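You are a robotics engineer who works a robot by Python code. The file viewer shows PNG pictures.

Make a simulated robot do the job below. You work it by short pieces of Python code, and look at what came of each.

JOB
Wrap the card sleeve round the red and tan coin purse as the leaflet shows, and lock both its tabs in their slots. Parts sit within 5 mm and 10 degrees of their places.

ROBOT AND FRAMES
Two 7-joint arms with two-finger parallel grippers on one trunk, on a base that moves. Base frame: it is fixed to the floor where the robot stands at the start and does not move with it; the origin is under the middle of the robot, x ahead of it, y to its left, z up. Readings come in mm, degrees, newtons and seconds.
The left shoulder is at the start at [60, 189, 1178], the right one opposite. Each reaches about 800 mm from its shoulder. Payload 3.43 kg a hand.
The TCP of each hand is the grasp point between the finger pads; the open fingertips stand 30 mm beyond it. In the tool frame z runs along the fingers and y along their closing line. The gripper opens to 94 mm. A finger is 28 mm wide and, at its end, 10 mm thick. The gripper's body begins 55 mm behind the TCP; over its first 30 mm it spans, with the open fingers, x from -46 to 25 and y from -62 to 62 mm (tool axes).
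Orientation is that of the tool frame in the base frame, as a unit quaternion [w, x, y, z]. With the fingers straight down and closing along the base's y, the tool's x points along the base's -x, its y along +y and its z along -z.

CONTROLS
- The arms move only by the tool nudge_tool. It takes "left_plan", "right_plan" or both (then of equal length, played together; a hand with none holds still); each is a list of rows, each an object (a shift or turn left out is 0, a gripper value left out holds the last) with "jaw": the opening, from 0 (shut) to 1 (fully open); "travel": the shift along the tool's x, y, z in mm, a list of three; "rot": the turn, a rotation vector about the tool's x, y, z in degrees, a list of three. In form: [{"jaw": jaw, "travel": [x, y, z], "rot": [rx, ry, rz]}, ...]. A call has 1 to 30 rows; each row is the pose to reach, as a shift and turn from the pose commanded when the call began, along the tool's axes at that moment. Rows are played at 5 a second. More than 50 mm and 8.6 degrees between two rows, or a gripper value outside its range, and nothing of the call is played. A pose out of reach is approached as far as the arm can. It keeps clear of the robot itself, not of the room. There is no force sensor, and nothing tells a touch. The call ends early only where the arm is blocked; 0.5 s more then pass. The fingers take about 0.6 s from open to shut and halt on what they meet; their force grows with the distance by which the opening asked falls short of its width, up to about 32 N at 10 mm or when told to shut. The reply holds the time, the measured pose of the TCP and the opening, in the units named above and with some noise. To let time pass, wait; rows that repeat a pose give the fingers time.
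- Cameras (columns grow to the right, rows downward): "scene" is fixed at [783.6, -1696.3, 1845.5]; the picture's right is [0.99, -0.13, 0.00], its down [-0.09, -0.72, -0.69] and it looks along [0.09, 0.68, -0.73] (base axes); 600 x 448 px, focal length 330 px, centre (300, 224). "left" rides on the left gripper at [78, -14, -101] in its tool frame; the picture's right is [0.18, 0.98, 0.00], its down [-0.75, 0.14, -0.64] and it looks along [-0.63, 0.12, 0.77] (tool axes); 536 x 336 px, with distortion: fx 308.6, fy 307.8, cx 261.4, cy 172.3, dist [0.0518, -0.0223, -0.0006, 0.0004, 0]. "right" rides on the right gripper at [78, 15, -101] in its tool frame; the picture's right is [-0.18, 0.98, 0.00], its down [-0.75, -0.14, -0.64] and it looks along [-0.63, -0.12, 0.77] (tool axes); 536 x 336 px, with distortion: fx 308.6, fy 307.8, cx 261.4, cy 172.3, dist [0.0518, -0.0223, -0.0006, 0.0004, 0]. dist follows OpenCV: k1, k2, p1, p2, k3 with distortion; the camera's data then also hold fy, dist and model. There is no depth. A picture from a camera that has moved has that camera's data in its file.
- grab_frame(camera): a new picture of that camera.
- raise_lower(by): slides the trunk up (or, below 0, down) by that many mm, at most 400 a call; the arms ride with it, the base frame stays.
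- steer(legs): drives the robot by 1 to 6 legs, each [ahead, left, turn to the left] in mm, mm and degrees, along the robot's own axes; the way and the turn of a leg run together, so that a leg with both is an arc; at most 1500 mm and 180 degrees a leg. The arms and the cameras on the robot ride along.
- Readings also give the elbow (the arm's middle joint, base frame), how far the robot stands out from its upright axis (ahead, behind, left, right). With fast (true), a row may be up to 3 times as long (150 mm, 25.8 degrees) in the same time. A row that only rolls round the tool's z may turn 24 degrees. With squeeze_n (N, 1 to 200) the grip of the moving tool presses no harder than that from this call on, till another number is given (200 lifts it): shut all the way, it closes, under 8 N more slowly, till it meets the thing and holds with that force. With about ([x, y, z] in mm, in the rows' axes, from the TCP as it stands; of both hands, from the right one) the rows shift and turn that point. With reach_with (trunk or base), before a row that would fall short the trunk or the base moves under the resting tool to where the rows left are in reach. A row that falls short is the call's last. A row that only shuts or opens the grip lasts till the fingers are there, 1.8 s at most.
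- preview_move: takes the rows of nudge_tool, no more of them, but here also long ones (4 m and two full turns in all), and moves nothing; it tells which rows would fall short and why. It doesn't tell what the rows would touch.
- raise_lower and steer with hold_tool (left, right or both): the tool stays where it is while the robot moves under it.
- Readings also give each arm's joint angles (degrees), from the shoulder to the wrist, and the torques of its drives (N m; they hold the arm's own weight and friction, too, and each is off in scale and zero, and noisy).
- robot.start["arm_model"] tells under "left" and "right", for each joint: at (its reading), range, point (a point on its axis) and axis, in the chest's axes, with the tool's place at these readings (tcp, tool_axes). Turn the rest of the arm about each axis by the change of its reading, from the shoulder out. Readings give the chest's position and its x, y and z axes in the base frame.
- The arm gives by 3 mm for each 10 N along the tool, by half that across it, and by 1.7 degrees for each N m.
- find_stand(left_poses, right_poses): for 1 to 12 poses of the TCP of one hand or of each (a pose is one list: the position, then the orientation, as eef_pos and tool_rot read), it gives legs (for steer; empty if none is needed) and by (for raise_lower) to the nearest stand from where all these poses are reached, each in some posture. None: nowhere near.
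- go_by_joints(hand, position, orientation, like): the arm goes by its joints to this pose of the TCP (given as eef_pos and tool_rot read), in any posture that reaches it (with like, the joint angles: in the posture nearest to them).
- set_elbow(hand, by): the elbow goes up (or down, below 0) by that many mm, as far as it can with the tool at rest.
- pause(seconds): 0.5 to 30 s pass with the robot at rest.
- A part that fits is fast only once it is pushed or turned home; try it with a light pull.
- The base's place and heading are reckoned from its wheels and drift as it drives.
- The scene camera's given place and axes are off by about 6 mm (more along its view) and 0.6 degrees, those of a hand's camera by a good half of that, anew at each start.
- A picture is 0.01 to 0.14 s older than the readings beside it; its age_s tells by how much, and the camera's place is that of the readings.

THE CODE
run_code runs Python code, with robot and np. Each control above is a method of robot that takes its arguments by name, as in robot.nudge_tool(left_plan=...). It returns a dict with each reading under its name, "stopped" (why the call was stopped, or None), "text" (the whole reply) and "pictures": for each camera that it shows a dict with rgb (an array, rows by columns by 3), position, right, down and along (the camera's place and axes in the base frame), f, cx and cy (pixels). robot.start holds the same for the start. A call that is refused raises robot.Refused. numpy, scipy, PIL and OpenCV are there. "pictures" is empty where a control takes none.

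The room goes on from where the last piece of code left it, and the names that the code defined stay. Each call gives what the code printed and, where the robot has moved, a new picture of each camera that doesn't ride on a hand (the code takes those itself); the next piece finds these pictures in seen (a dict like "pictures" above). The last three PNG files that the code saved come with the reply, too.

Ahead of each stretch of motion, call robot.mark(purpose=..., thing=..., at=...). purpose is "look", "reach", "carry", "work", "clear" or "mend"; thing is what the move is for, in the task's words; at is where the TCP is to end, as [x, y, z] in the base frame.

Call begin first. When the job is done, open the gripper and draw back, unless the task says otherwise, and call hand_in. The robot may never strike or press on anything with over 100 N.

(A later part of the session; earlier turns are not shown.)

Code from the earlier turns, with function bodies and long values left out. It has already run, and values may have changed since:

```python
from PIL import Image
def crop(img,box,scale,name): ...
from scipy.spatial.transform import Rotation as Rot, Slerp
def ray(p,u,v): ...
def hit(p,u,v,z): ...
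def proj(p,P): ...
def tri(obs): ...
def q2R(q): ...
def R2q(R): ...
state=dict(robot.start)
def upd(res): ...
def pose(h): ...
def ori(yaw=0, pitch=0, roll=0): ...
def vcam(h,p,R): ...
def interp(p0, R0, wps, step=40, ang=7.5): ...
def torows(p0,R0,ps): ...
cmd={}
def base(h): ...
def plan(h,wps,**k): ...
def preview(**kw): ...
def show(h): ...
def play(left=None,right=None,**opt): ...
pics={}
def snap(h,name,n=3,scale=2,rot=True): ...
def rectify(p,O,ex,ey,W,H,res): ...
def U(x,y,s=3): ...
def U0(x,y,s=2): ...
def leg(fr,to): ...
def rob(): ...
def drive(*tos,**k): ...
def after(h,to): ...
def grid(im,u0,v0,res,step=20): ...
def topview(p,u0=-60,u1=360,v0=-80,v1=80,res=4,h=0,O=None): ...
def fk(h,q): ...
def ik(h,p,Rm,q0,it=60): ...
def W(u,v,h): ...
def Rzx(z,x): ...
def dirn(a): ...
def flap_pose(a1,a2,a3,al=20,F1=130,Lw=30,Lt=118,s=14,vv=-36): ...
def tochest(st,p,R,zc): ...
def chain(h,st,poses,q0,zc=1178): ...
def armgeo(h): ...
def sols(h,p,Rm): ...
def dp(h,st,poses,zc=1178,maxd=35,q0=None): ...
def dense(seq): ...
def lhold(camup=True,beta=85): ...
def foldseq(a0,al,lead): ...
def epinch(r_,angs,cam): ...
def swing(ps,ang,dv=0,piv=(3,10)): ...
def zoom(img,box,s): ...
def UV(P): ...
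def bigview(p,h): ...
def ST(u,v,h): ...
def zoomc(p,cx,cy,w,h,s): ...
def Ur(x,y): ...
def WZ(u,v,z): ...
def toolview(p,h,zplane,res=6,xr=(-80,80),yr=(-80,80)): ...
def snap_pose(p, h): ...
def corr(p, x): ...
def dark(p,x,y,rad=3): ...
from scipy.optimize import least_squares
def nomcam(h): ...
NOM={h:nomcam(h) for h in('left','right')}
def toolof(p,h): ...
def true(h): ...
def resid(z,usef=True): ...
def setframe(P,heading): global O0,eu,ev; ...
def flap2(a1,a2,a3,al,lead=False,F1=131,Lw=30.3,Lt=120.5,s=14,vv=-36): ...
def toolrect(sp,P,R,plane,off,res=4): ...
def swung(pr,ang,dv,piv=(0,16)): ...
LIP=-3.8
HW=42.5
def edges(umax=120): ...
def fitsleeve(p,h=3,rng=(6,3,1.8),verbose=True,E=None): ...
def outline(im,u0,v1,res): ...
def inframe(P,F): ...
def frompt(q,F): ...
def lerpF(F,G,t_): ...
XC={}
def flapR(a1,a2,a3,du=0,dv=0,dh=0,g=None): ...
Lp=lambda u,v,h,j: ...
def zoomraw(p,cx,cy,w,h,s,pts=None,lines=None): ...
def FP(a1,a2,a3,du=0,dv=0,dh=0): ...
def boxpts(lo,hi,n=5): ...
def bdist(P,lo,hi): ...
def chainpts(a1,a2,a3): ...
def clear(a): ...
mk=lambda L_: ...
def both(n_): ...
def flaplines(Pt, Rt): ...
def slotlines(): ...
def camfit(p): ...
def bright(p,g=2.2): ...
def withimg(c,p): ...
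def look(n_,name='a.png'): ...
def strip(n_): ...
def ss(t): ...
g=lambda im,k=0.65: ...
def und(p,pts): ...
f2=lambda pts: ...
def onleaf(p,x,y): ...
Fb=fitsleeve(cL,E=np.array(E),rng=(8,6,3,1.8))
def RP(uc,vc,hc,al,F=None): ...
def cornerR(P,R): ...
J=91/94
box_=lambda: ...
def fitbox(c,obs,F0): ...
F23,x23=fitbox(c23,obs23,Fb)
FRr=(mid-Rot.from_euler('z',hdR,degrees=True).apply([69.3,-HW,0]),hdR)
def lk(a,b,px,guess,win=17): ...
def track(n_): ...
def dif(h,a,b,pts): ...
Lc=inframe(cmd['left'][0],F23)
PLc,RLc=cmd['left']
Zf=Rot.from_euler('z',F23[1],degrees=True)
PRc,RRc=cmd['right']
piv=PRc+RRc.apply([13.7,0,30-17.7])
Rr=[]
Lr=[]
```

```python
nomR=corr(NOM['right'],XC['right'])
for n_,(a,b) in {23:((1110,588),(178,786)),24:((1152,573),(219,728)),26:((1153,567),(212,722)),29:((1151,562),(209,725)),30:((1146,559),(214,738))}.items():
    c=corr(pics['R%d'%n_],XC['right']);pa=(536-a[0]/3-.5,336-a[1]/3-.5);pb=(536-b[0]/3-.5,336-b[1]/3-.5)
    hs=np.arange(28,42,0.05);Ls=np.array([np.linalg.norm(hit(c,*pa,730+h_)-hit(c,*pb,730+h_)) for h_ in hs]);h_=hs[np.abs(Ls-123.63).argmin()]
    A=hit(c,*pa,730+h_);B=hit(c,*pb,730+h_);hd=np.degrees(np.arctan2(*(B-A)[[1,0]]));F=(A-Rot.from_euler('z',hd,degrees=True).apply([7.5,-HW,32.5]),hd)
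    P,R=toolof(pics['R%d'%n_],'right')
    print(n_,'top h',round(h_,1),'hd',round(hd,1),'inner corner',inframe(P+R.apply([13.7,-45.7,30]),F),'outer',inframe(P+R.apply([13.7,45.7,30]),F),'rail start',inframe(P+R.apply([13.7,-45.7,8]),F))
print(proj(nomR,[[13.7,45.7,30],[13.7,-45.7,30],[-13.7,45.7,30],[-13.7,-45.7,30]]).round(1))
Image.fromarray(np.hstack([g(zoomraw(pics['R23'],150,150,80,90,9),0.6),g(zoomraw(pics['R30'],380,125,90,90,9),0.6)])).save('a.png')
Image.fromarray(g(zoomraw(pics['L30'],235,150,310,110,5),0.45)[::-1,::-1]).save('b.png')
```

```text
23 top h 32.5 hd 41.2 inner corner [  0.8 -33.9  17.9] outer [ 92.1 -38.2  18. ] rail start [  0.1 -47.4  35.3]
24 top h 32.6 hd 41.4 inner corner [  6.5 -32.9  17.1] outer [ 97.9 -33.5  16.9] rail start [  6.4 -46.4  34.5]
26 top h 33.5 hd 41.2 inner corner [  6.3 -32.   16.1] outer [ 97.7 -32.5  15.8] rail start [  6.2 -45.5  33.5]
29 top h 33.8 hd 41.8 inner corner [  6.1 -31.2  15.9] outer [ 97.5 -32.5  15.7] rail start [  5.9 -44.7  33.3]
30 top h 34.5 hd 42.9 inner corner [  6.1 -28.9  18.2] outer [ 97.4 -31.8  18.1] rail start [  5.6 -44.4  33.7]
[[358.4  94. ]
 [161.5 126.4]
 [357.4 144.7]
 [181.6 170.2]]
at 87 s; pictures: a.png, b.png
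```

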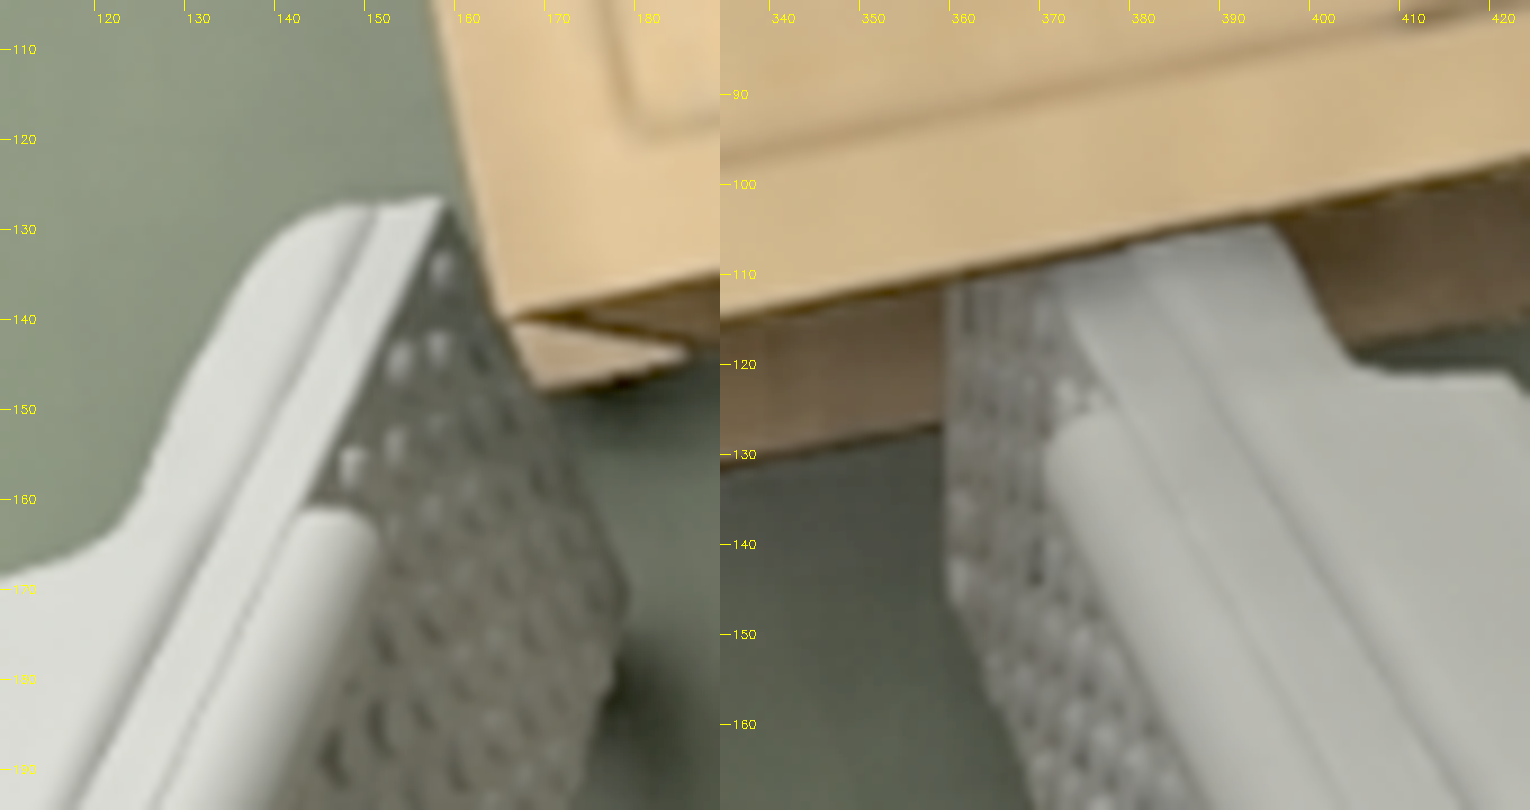

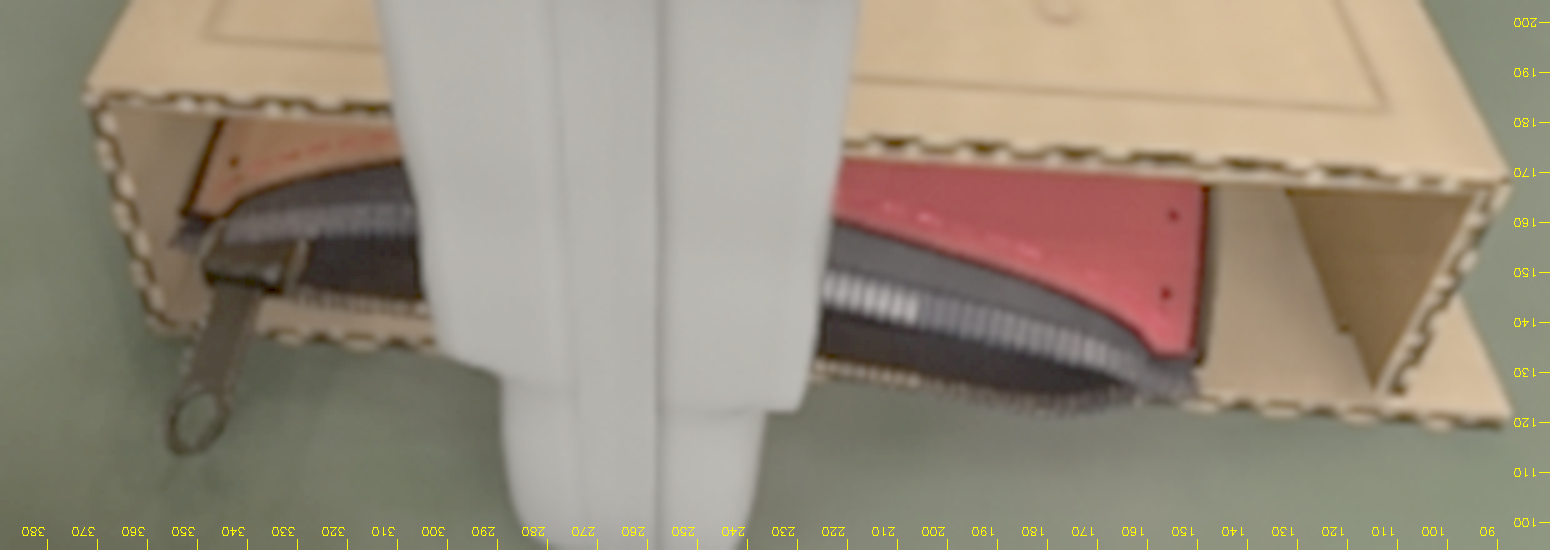

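```python
FRr=(np.r_[F[0][:2],730],F[1]);print(FRr)
def RF(ue,ve,he,al=40,w=32,yaw=-3,roll=-90,F=None,axis=False):
    F=FRr if F is None else F
    Z=Rot.from_euler('z',F[1]+yaw,degrees=True);a=np.radians(al)
    z_=Z.apply([0,np.cos(a),-np.sin(a)]);x_=Z.apply([0,np.sin(a),np.cos(a)])
    R=Rot.from_matrix(np.stack([x_,np.cross(z_,x_),z_],1))*Rot.from_euler('z',roll,degrees=True)
    return frompt([ue,ve,he],F)-R.apply([0,0 if axis else -w/2,30]),R
PRc,RRc=cmd['right'];a0_=inframe(PRc+RRc.apply([0,0,30]),FRr);y0_=np.degrees(np.arctan2(*RRc.apply([0,1,0])[[1,0]]))-FRr[1];print(a0_,y0_)
JW=32/94
keys=[(a0_[0],a0_[1]-2.5,a0_[2],45,y0_,0,J),(a0_[0]-0.3,a0_[1]-8,a0_[2]+2,45,y0_,0,J),(a0_[0],a0_[1]-16,a0_[2]+7,45,y0_,0,J)]
m=12
for i in range(1,m+1):
    t=i/m;roll=-np.interp(i,[0,1,2,12],[0,3,9,90])
    keys.append((a0_[0]+(106-a0_[0])*ss(t),np.interp(i,[0,2,8,12],[a0_[1]-16,-63,-62,-52]),np.interp(i,[0,2,4,9,12],[a0_[2]+7,28,31,30,27]),45-5*t,y0_+(-3-y0_)*t,roll,max(JW,J-0.25*i)))
Rr=[(*RF(*k[:3],al=k[3],yaw=k[4],roll=k[5],axis=True),k[6]) for k in keys]
Rr+=[(*RF(106,v_,h_),JW) for v_,h_ in((-53,13.8),(-45,13.2),(-41,13),(-40,13))]
PLc,RLc=cmd['left'];tc=inframe(PLc+RLc.apply([13.7,0,30]),F23);print('L trailing corner',tc)
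kv=[(2,0),(5,1),(7,5),(7.5,12),(7.5,20),(7,28),(5,34),(1,38),(-5,39.5),(-12,39.5),(-18,39),(-23,38),(-26,36.5),(-27.5,34.5),(-28,32.5),(-28,31),(-28,32.0-tc[2])]
Lr=[(PLc+Zf.apply([0,a,b]),RLc,None) for a,b in kv];print(inframe(Lr[-1][0]+RLc.apply([13.7,0,30]),F23))
def fingerpts(P,R,w):
    q=[]
    for s_ in(1,-1):
        for z_ in np.arange(30,-25,-2.):
            T_=10 if z_>8 else 16
            for x_ in(-14,-7,0,7,14):
                for y_ in(0,T_/2,T_): q.append([x_,s_*(w/2+y_),z_])
    return P+R.apply(q)
def sleevedist(X,F):
    q=np.array([inframe(x,F) for x in X]);d=[]
    for lo,hi in [((-3.8,-HW,0),(131,HW,3)),((7,-HW,29.3),(131.5,HW,32.5)),((7,-HW,0),(10,HW,32)),((128,-HW,0),(131.5,HW,32))]:
        d.append(np.linalg.norm(np.maximum(0,np.maximum(np.array(lo)-q,q-np.array(hi))),axis=1).min())
    return round(min(d),1),round(q[:,2].min(),1)
wp=91.
for i,(P,R,j) in enumerate(Rr):
    print(i,round(j*94),sleevedist(fingerpts(P,R,j*94),FRr),sleevedist(fingerpts(P,R,wp),FRr),'L',sleevedist(fingerpts(*Lr[min(i,len(Lr)-1)][:2],0),(frompt([0,-2,0],F23),F23[1])));wp=j*94
Lr+=[Lr[-1]]*(len(Rr)-len(Lr))
r=preview(left=Lr,right=Rr)
```

```text
(array([656.3, -61.4, 730. ]), np.float64(42.91743638246192))
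[ 49.3 -39.   10.8] -1.7463779225740694
L trailing corner [80.  63.7  2.4]
[80.  35.7 32. ]
0 91 (np.float64(0.1), np.float64(0.9)) (np.float64(0.1), np.float64(0.9)) L (np.float64(0.7), np.float64(2.4))
1 91 (np.float64(1.9), np.float64(2.9)) (np.float64(1.9), np.float64(2.9)) L (np.float64(3.6), np.float64(3.4))
2 91 (np.float64(3.1), np.float64(7.9)) (np.float64(3.1), np.float64(7.9)) L (np.float64(5.2), np.float64(7.4))
3 68 (np.float64(6.7), np.float64(11.3)) (np.float64(6.8), np.float64(10.9)) L (np.float64(4.5), np.float64(14.4))
4 44 (np.float64(12.1), np.float64(14.5)) (np.float64(12.4), np.float64(13.2)) L (np.float64(3.1), np.float64(22.4))
5 32 (np.float64(13.0), np.float64(14.3)) (np.float64(13.4), np.float64(13.0)) L (np.float64(3.5), np.float64(30.4))
6 32 (np.float64(14.1), np.float64(13.7)) (np.float64(14.1), np.float64(13.7)) L (np.float64(8.7), np.float64(36.4))
7 32 (np.float64(13.8), np.float64(11.8)) (np.float64(13.8), np.float64(11.8)) L (np.float64(11.9), np.float64(40.4))
8 32 (np.float64(13.6), np.float64(10.2)) (np.float64(13.6), np.float64(10.2)) L (np.float64(12.4), np.float64(41.9))
9 32 (np.float64(13.5), np.float64(9.0)) (np.float64(13.5), np.float64(9.0)) L (np.float64(11.3), np.float64(41.9))
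10 32 (np.float64(13.4), np.float64(8.2)) (np.float64(13.4), np.float64(8.2)) L (np.float64(10.0), np.float64(41.4))
11 32 (np.float64(11.4), np.float64(7.9)) (np.float64(11.4), np.float64(7.9)) L (np.float64(7.9), np.float64(40.4))
12 32 (np.float64(9.1), np.float64(7.2)) (np.float64(9.1), np.float64(7.2)) L (np.float64(6.4), np.float64(38.9))
13 32 (np.float64(7.2), np.float64(6.9)) (np.float64(7.2), np.float64(6.9)) L (np.float64(4.4), np.float64(36.9))
14 32 (np.float64(6.8), np.float64(7.1)) (np.float64(6.8), np.float64(7.1)) L (np.float64(2.4), np.float64(34.9))
15 32 (np.float64(5.8), np.float64(6.1)) (np.float64(5.8), np.float64(6.1)) L (np.float64(0.9), np.float64(33.4))
16 32 (np.float64(5.2), np.float64(5.5)) (np.float64(5.2), np.float64(5.5)) L (np.float64(0.0), np.float64(31.9))
17 32 (np.float64(4.8), np.float64(5.3)) (np.float64(4.8), np.float64(5.3)) L (np.float64(0.0), np.float64(31.9))
18 32 (np.float64(4.0), np.float64(5.3)) (np.float64(4.0), np.float64(5.3)) L (np.float64(0.0), np.float64(31.9))
right hand would fall short: row 15, 16, 17, 18, 19 (row 15: joint 4, 7 at its end (1 is at the shoulder); short by 2.0 mm and 7.0 degrees; another posture of the arm reaches the last pose; with reach_with the robot looks for a place from which the rows are in reach)
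at 87 s; pictures: scene
```

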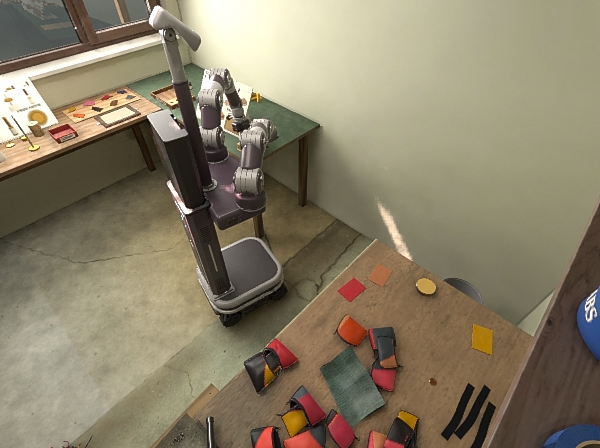

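```python
def RF(ue,ve,he,al=40,w=32,yaw=-3,roll=90,F=None,axis=False):
    F=FRr if F is None else F
    Z=Rot.from_euler('z',F[1]+yaw,degrees=True);a=np.radians(al)
    z_=Z.apply([0,np.cos(a),-np.sin(a)]);x_=Z.apply([0,np.sin(a),np.cos(a)])
    R=Rot.from_matrix(np.stack([x_,np.cross(z_,x_),z_],1))*Rot.from_euler('z',roll,degrees=True)
    return frompt([ue,ve,he],F)-R.apply([0,0 if axis else w/2,30]),R
Rr=[(*RF(*k[:3],al=k[3],yaw=k[4],roll=-k[5],axis=True),k[6]) for k in keys]
Rr+=[(*RF(106,v_,h_),JW) for v_,h_ in((-53,13.8),(-45,13.2),(-41,13),(-40,13))]
wp=91.
for i,(P,R,j) in enumerate(Rr):
    print(i,round(j*94),np.array(sleevedist(fingerpts(P,R,j*94),FRr)),np.array(sleevedist(fingerpts(P,R,wp),FRr)),inframe(P+R.apply([78,15,-101]),FRr));wp=j*94
r=preview(left=Lr,right=Rr)
r=preview(left=Lr+[Lr[-1]]*2,right=Rr+[(*RF(100,-30,13),JW),(*RF(95,-28,13),JW)])
```

```text
0 91 [0.1 0.9] [0.1 0.9] [ 63.2 -79.5 158.6]
1 91 [1.9 2.9] [1.9 2.9] [ 62.9 -85.  160.6]
2 91 [3.1 7.9] [3.1 7.9] [ 63.2 -93.  165.6]
3 68 [ 4.2 11.3] [ 4.2 10.9] [ 68.2 -98.8 169.8]
4 44 [11.  14.5] [10.9 13.2] [  79.1 -105.8  172.9]
5 32 [12.1 14.3] [11.9 13. ] [  93.8 -110.3  170.8]
6 32 [13.2 13.7] [13.2 13.7] [ 108.8 -115.6  167.6]
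7 32 [12.9 11.8] [12.9 11.8] [ 123.7 -121.8  161.7]
8 32 [12.8 10.2] [12.8 10.2] [ 137.8 -128.6  154.9]
9 32 [12.5  9. ] [12.5  9. ] [ 150.6 -136.   147.3]
10 32 [12.2  8.2] [12.2  8.2] [ 161.6 -143.7  139. ]
11 32 [10.4  7.9] [10.4  7.9] [ 170.3 -149.4  130.2]
12 32 [8.  7.2] [8.  7.2] [ 176.2 -155.   120.2]
13 32 [6.4 6.9] [6.4 6.9] [ 179.  -160.6  110. ]
14 32 [6.8 7.1] [6.8 7.1] [ 178.1 -165.9   99.7]
15 32 [5.8 6.1] [5.8 6.1] [ 178.7 -156.7   98.8]
16 32 [5.2 5.5] [5.2 5.5] [ 178.7 -148.7   98.2]
17 32 [4.8 5.3] [4.8 5.3] [ 178.7 -144.7   98. ]
18 32 [4.  5.3] [4.  5.3] [ 178.7 -143.7   98. ]
every row is in reach
every row is in reach
at 87 s; pictures: scene
```

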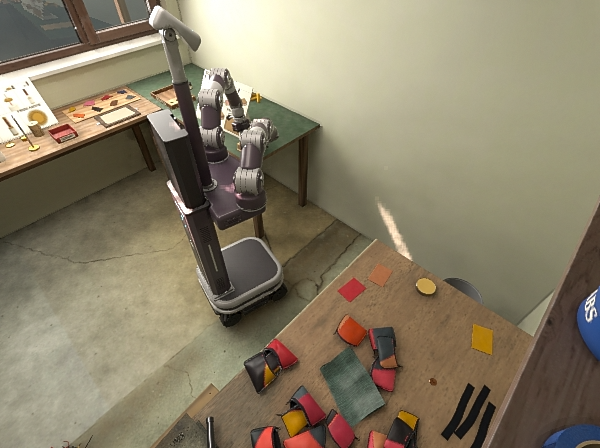

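```python
robot.mark(purpose="mend",thing="red and tan coin purse (slid in the sleeve)",at=[float(x) for x in Rr[-1][0]])
play(left=Lr,right=Rr)
both(31)
P,R=toolof(pics['R31'],'right');print('R edge',inframe(P+R.apply([0,16,30]),FRr))
P,R=toolof(pics['L31'],'left');print('L corner',inframe(P+R.apply([13.7,0,30]),F23))
print(state['left_joint torques'],state['right_joint torques'])
```

```text
left [694.4  12.4 793.4] z [ 10.  -13.8 -98.5] y [80.5 59.3 -0.1] w 0.0 q [45.8, 22.5, 37.9, 85.8, 12.7, 39.8, -133.8]
   err [-0.5  0.9 -0.5] [ 0.1  0.2 -0.1]
right [769.9 -30.4 774.2] z [-49.5  58.4 -64.4] y [ 41.4 -49.3 -76.5] w 31.7 q [-47.3, 73.8, 10.0, 41.3, -114.4, -45.8, -13.3]
   err [ 0.6 -2.1 -0.3] [-0.2  0.   0.3]
R edge [107.5 -39.3  13.3]
L corner [79.9 37.5 32.7]
[-0.92, -9.48, -8.28, -5.99, 0.03, -0.33, 0.0] [-0.08, -17.55, -10.66, -4.89, 0.73, -0.02, -0.02]
at 91 s; pictures: scene, L31.png, R31.png
```

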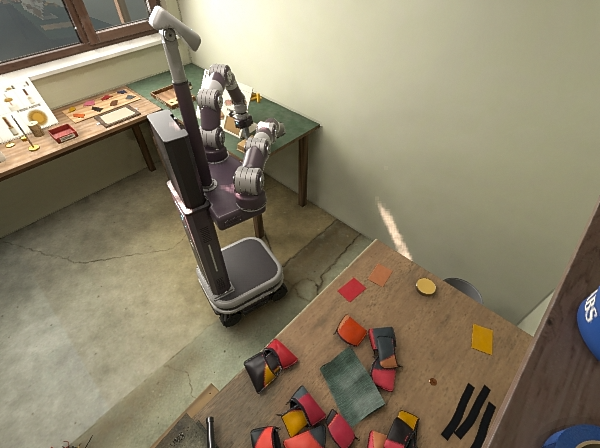

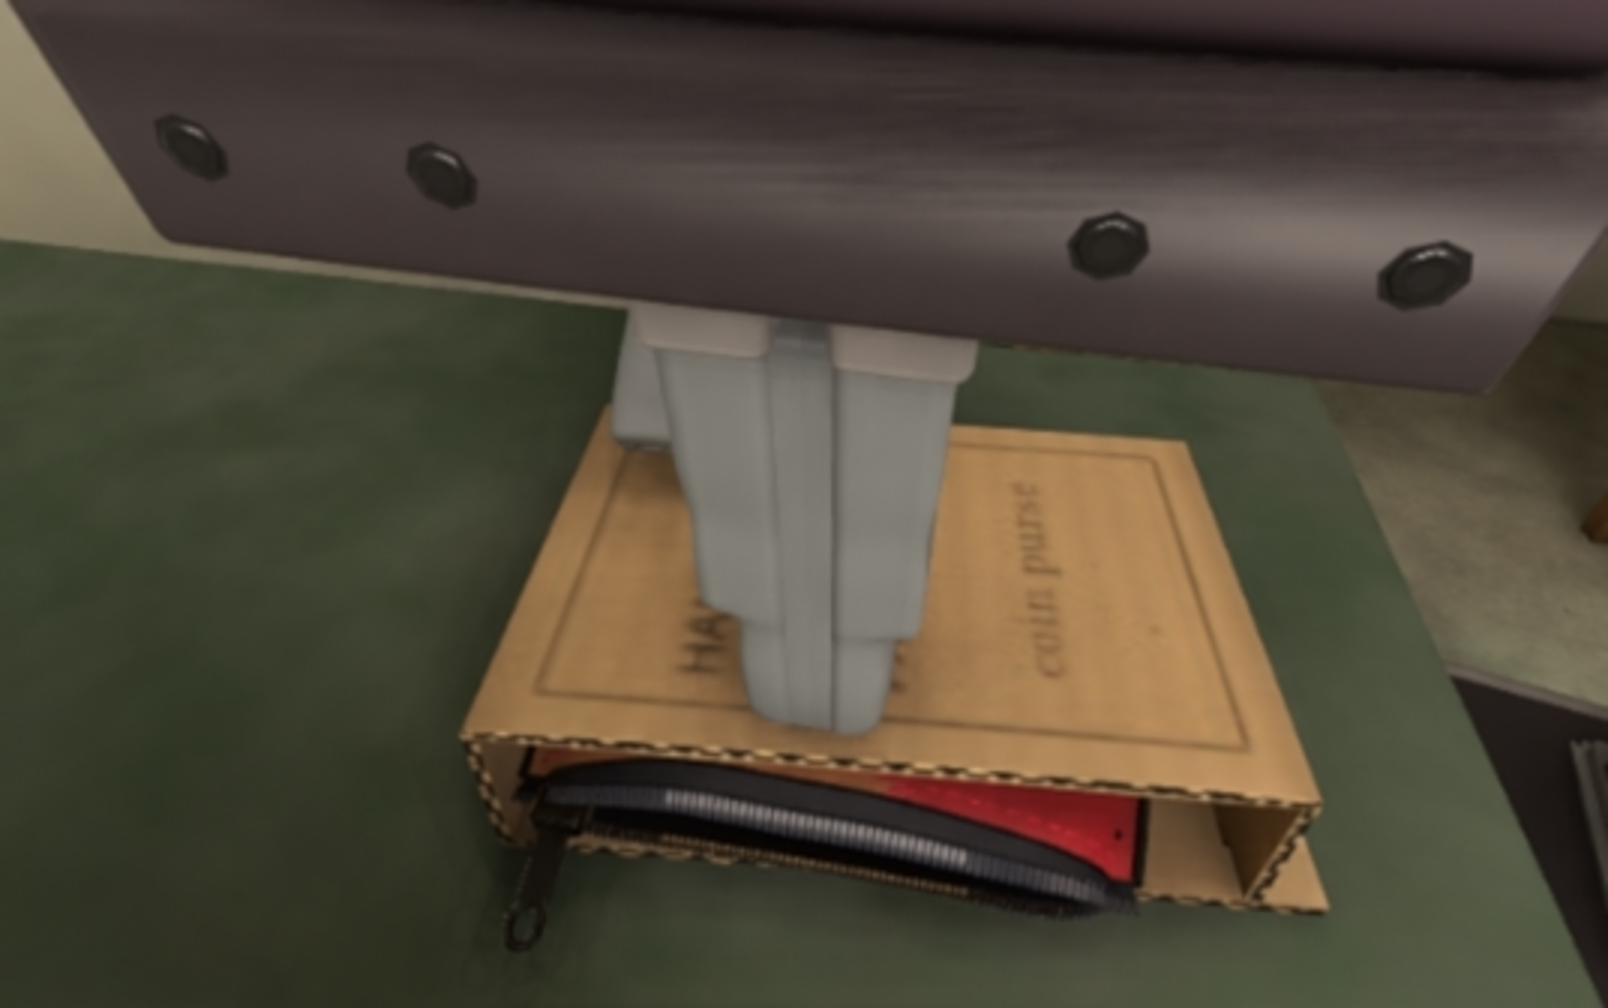

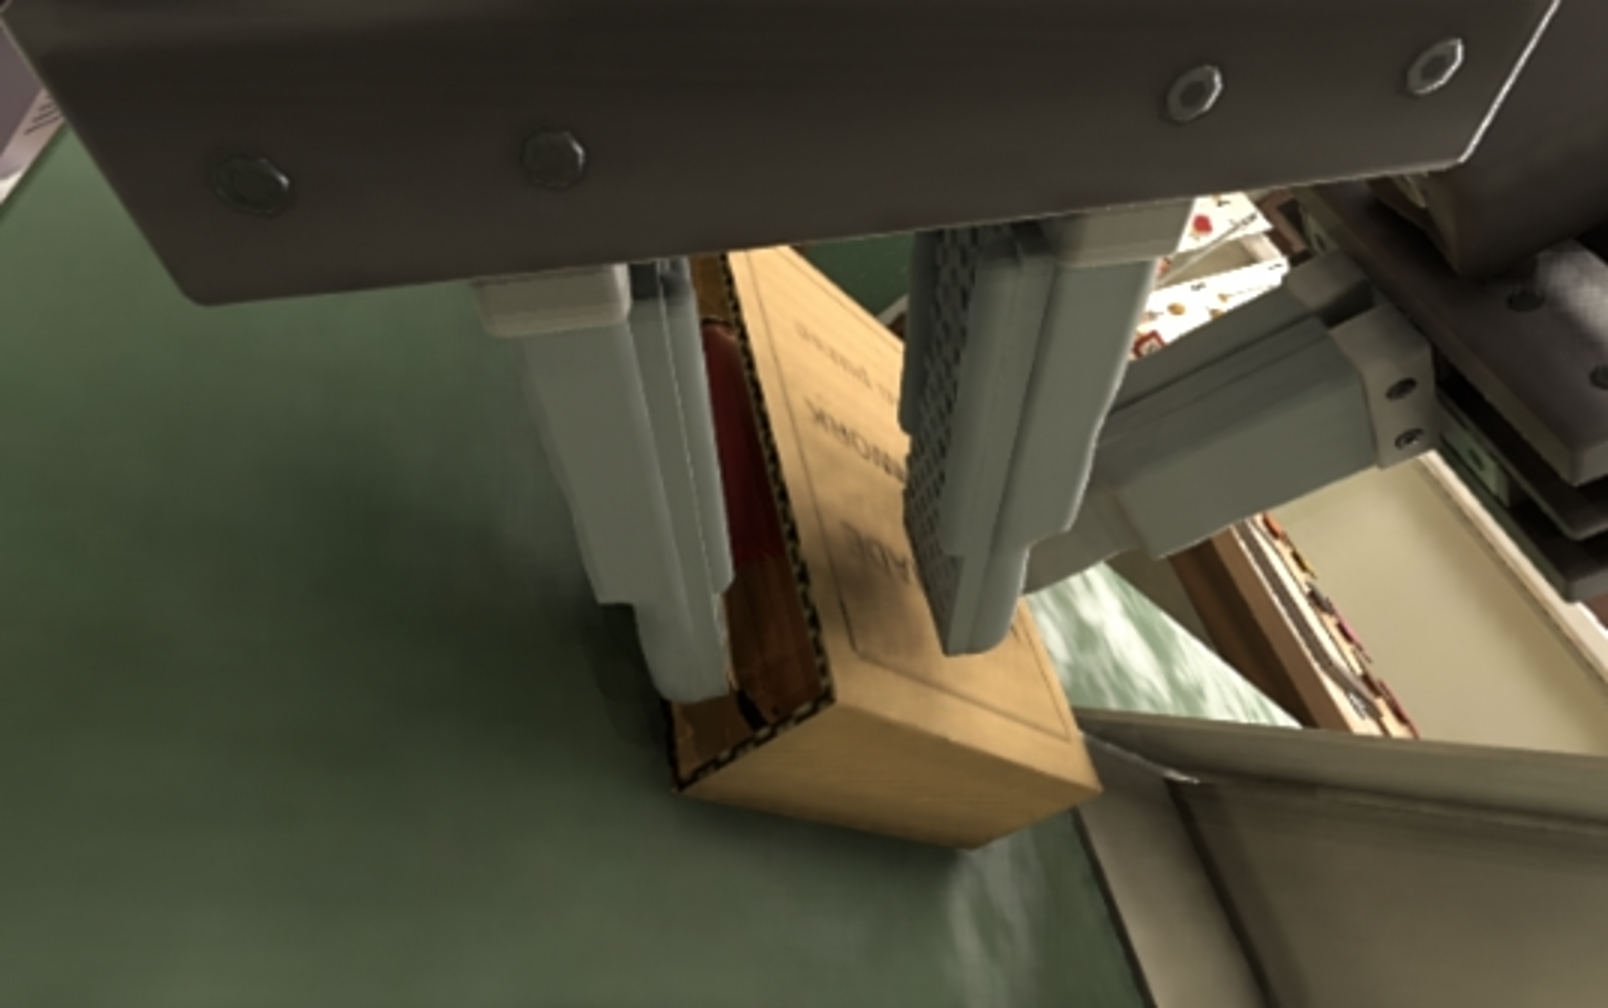

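```python
c31=corr(pics['L31'],XC['left']);cR31=corr(pics['R31'],XC['right'])
Image.fromarray(g(np.hstack([zoomraw(c31,130,50,100,80,8),zoomraw(c31,355,55,90,80,8)]),0.5)).save('a.png')
Image.fromarray(g(zoomraw(cR31,275,115,130,150,8),0.45)).save('b.png')
```

```text
at 91 s; pictures: a.png, b.png
```

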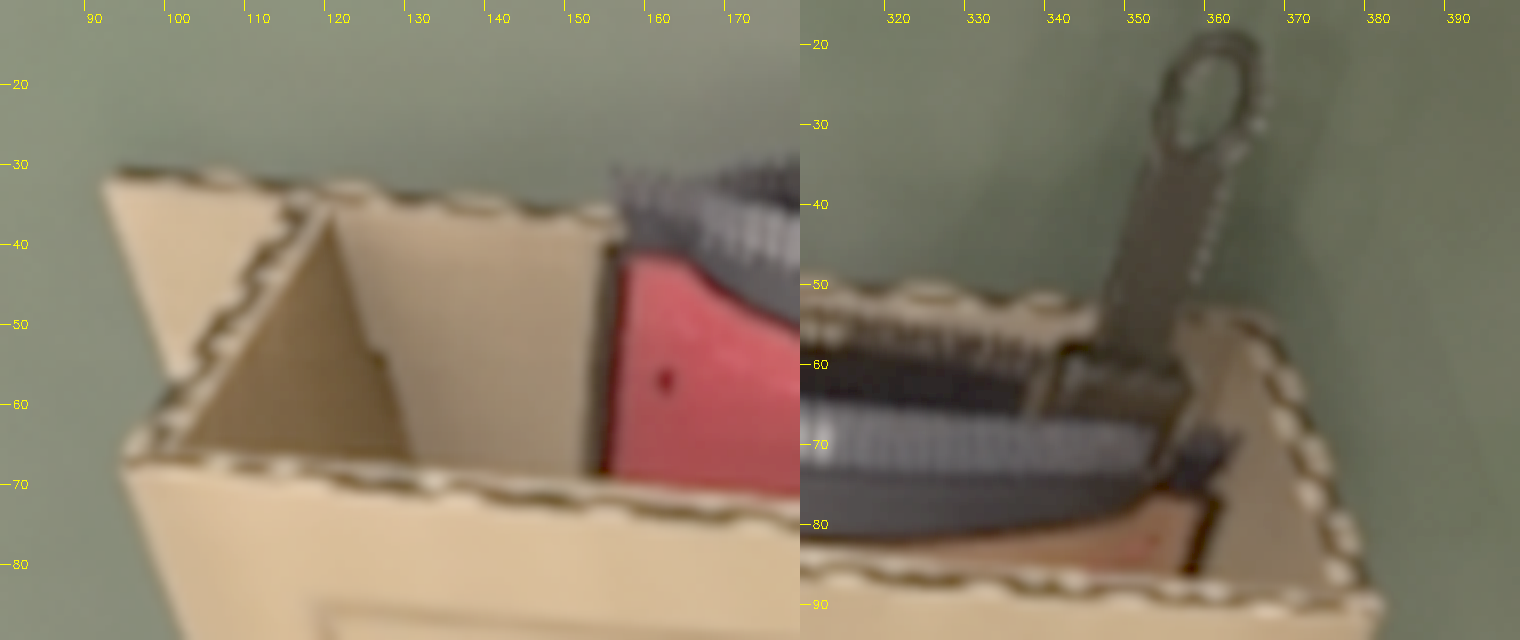

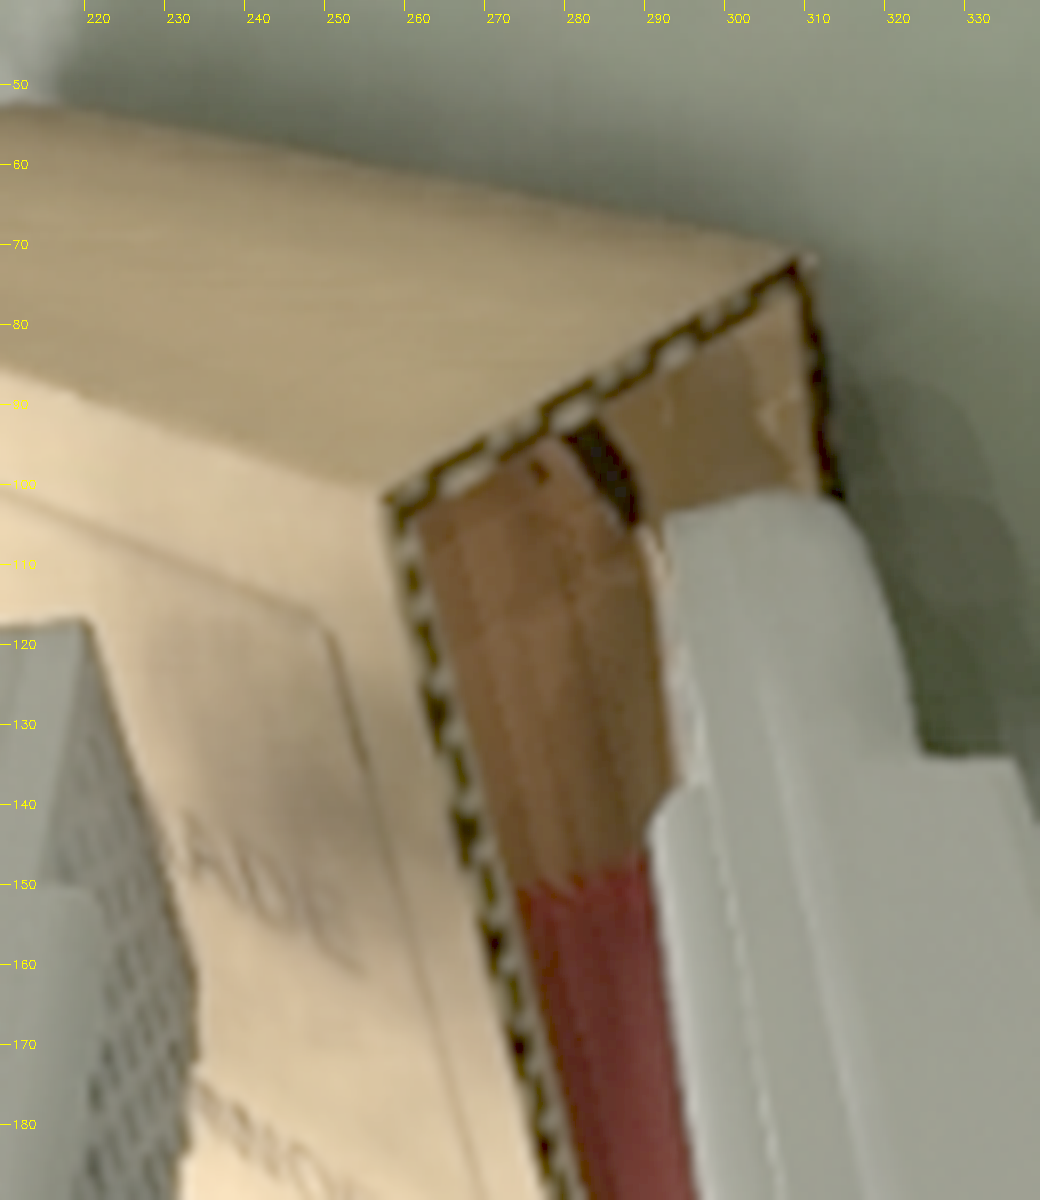

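```python
def fit4(c,obs,F0,free_h=True):
    def mkF(x): return (frompt([x[0],x[1],x[3]],F0),F0[1]+x[2])
    s=least_squares(lambda x:np.concatenate([proj(c,frompt(q,mkF(x)))[0]-px for px,q in obs]),np.zeros(4));print('fit',s.x,'res',np.round(s.fun,1));return mkF(s.x)
F31=fit4(c31,[((92.5,32),(LIP,HW,3)),((94.7,68),(7.4,HW,32.2)),((382,90),(131.5,HW,32.2)),((367,53.5),(131.2,HW,0)),((121,36),(9.8,HW,3)),((140.3,188.5),(7.4,-HW,32.2)),((333,200.5),(131.5,-HW,32.2))],F23)
def inF(c,px,hh,F): return inframe(hit(c,*px,F[0][2]+hh),F)
for nm,px,hs_ in [('zip end',(156,30.5),(8,10.4,12)),('ring',(360.3,26.3),(3,4.5,7)),('dot',(162.7,57),(12,))]:
    print(nm,[inF(c31,px,hh,F31) for hh in hs_])
FR31=fit4(cR31,[((257,101.5),(131.5,-HW,32.2)),((311.3,71),(131.2,-HW,0)),((168.7,71.5),(131.5,HW,32.2)),((211,52.3),(131.2,HW,0)),((293,251),(7.4,-HW,32.2))][:4],FRr)
P,R=toolof(pics['R31'],'right');print('pad edge',[inframe(P+R.apply([x_,16,30]),FR31) for x_ in(-14,0,14)],'upper',inframe(P+R.apply([0,-16,30]),FR31))
print('pad corner px',proj(cR31,P+R.apply([13.7,16,30])))
for nm,px in [('gusset tip',(289,106)),('seam',(290,146.5))]: print(nm,[inF(cR31,px,hh,FR31) for hh in (9,12,15,18)])
```

```text
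fit [ 0.7 -2.7  1.8 -0.7] res [ 0.2  0.6 -0.7 -0.3 -0.6  0.6  0.1 -0.7  0.7 -0.7  0.3  0.1  0.3  0.6]
zip end [array([28.6, 49. ,  8. ]), array([29.4, 50.2, 10.4]), array([30., 51., 12.])]
ring [array([122.7,  56.5,   3. ]), array([122.2,  57.1,   4.5]), array([121.4,  58.2,   7. ])]
dot [array([30.6, 38.4, 12. ])]
fit [ 0.8  1.1 -0.1 -0.1] res [-1.   0.2  0.2  0.1 -0.6 -0.2  2.  -0.2]
pad edge [array([ 92.8, -39.6,  13.5]), array([106.8, -40.2,  13.5]), array([120.8, -40.9,  13.4])] upper [107.8 -19.6  37.9]
pad corner px [[290.8 105.4]]
gusset tip [array([116.4, -34. ,   9. ]), array([118.7, -37.7,  12. ]), array([121.1, -41.4,  15. ]), array([123.4, -45.1,  18. ])]
seam [array([ 90.8, -28.9,   9. ]), array([ 94. , -32.8,  12. ]), array([ 97.3, -36.6,  15. ]), array([100.5, -40.5,  18. ])]
at 91 s; pictures: none, as the robot has not moved
```

```python
PRc,RRc=cmd['right'];Zr=Rot.from_euler('z',FR31[1],degrees=True)
ds=[(1.5,1.5),(1.5,2.8),(0,3.8),(-1.5,4.8),(-3,5.8),(-4.3,6.6),(-5.2,7.2)]
Rr=[(PRc+Zr.apply([a,b,0]),RRc,None) for a,b in ds]
robot.mark(purpose="mend",thing="red and tan coin purse (slid in the sleeve)",at=[float(x) for x in Rr[-1][0]])
play(right=Rr)
both(32)
def track2(n_):
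    p=pics['L%d'%n_]
    print('sleeve px',dif('L',31,n_,[(94,33),(96,68),(380,90),(333,200)]))
    for nm,px,hh,ref in [('dot',(162.7,57),12,None),('red corner',(159,42),10.4,None),('ring',(360.3,26.3),4.5,None),('tan corner',(358,76),11,None),('teeth',(214,51),15,None)]:
        p2,sc=lk(c31['rgb'],p['rgb'],px,px,11 if nm in('dot','red corner') else 17);print(' ',nm,(inF(c31,p2,hh,F31)-inF(c31,px,hh,F31))[:2],round(sc,2))
    P,R=toolof(pics['R%d'%n_],'right');print('pad edge',inframe(P+R.apply([0,16,30]),FR31))
track2(32)
```

```text
right [760.7 -27.5 773.4] z [-49.4  58.4 -64.4] y [ 41.3 -49.4 -76.5] w 31.7 q [-48.2, 73.5, 10.4, 41.7, -113.8, -44.9, -13.4]
   err [ 0.1 -1.  -1.1] [-0.2  0.1  0.2]
sleeve px [[0.2, 0.0], [0.0, -0.2], [0.0, 0.0], [6.2, -12.5]]
  dot [-1.2  1.8] 0.96
  red corner [-1.2  2.1] 0.94
  ring [-1.4  2.1] 0.9
  tan corner [-1.2  2. ] 0.97
  teeth [-1.3  2. ] 0.99
pad edge [100.7 -33.5  13.7]
at 93 s; pictures: scene, L32.png, R32.png
```

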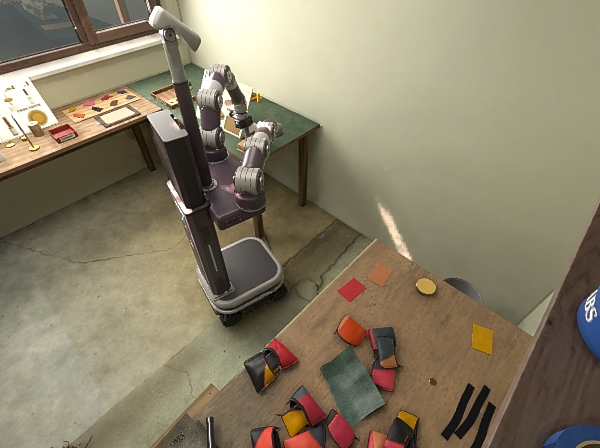

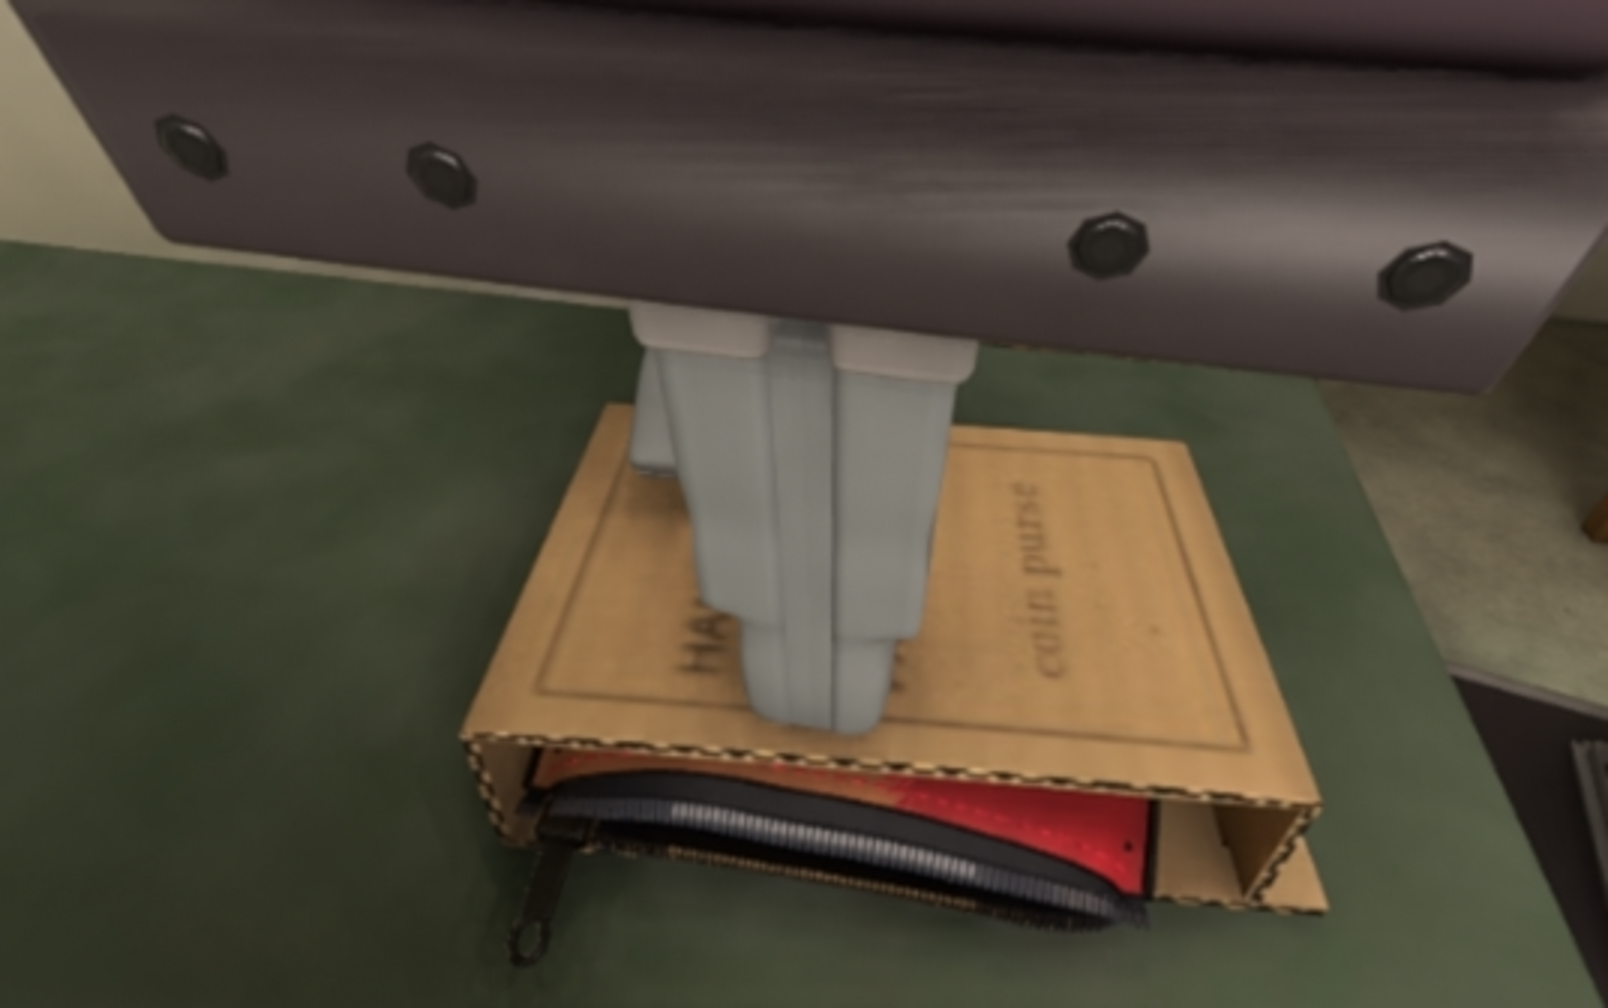

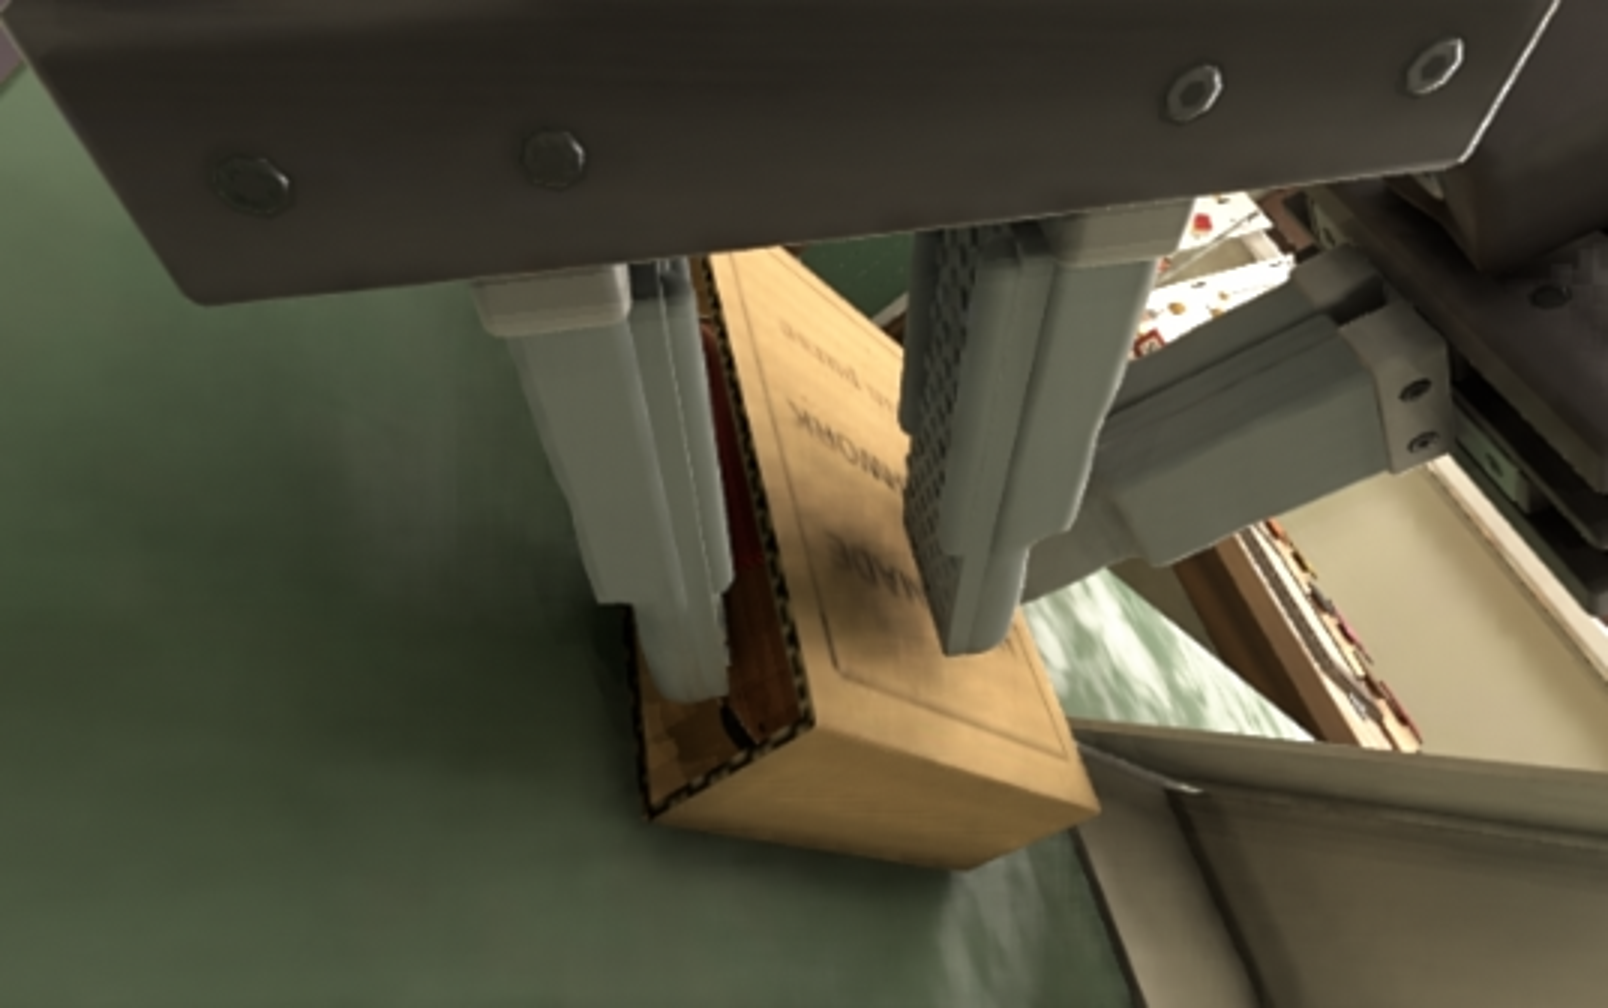

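```python
PRc,RRc=cmd['right']
Rr=[(PRc+Zr.apply([a,b,0]),RRc,None) for a,b in [(-1.0,0.7),(-1.9,1.3)]]
play(right=Rr)
both(33);track2(33)
```

```text
right [759.  -27.4 775. ] z [-49.4  58.4 -64.4] y [ 41.3 -49.4 -76.5] w 31.7 q [-48.4, 73.0, 10.7, 42.1, -113.4, -44.6, -13.7]
   err [ 0.7 -0.6  0.5] [-0.2  0.1  0.2]
sleeve px [[0.2, 0.0], [0.0, -0.2], [0.0, 0.0], [5.2, -10.3]]
  dot [-1.9  2.8] 0.94
  red corner [-1.9  3. ] 0.9
  ring [-2.   3.1] 0.89
  tan corner [-1.8  3.2] 0.94
  teeth [-2.  3.] 0.99
pad edge [ 97.1 -32.1  12.8]
at 94 s; pictures: scene, L33.png, R33.png
```

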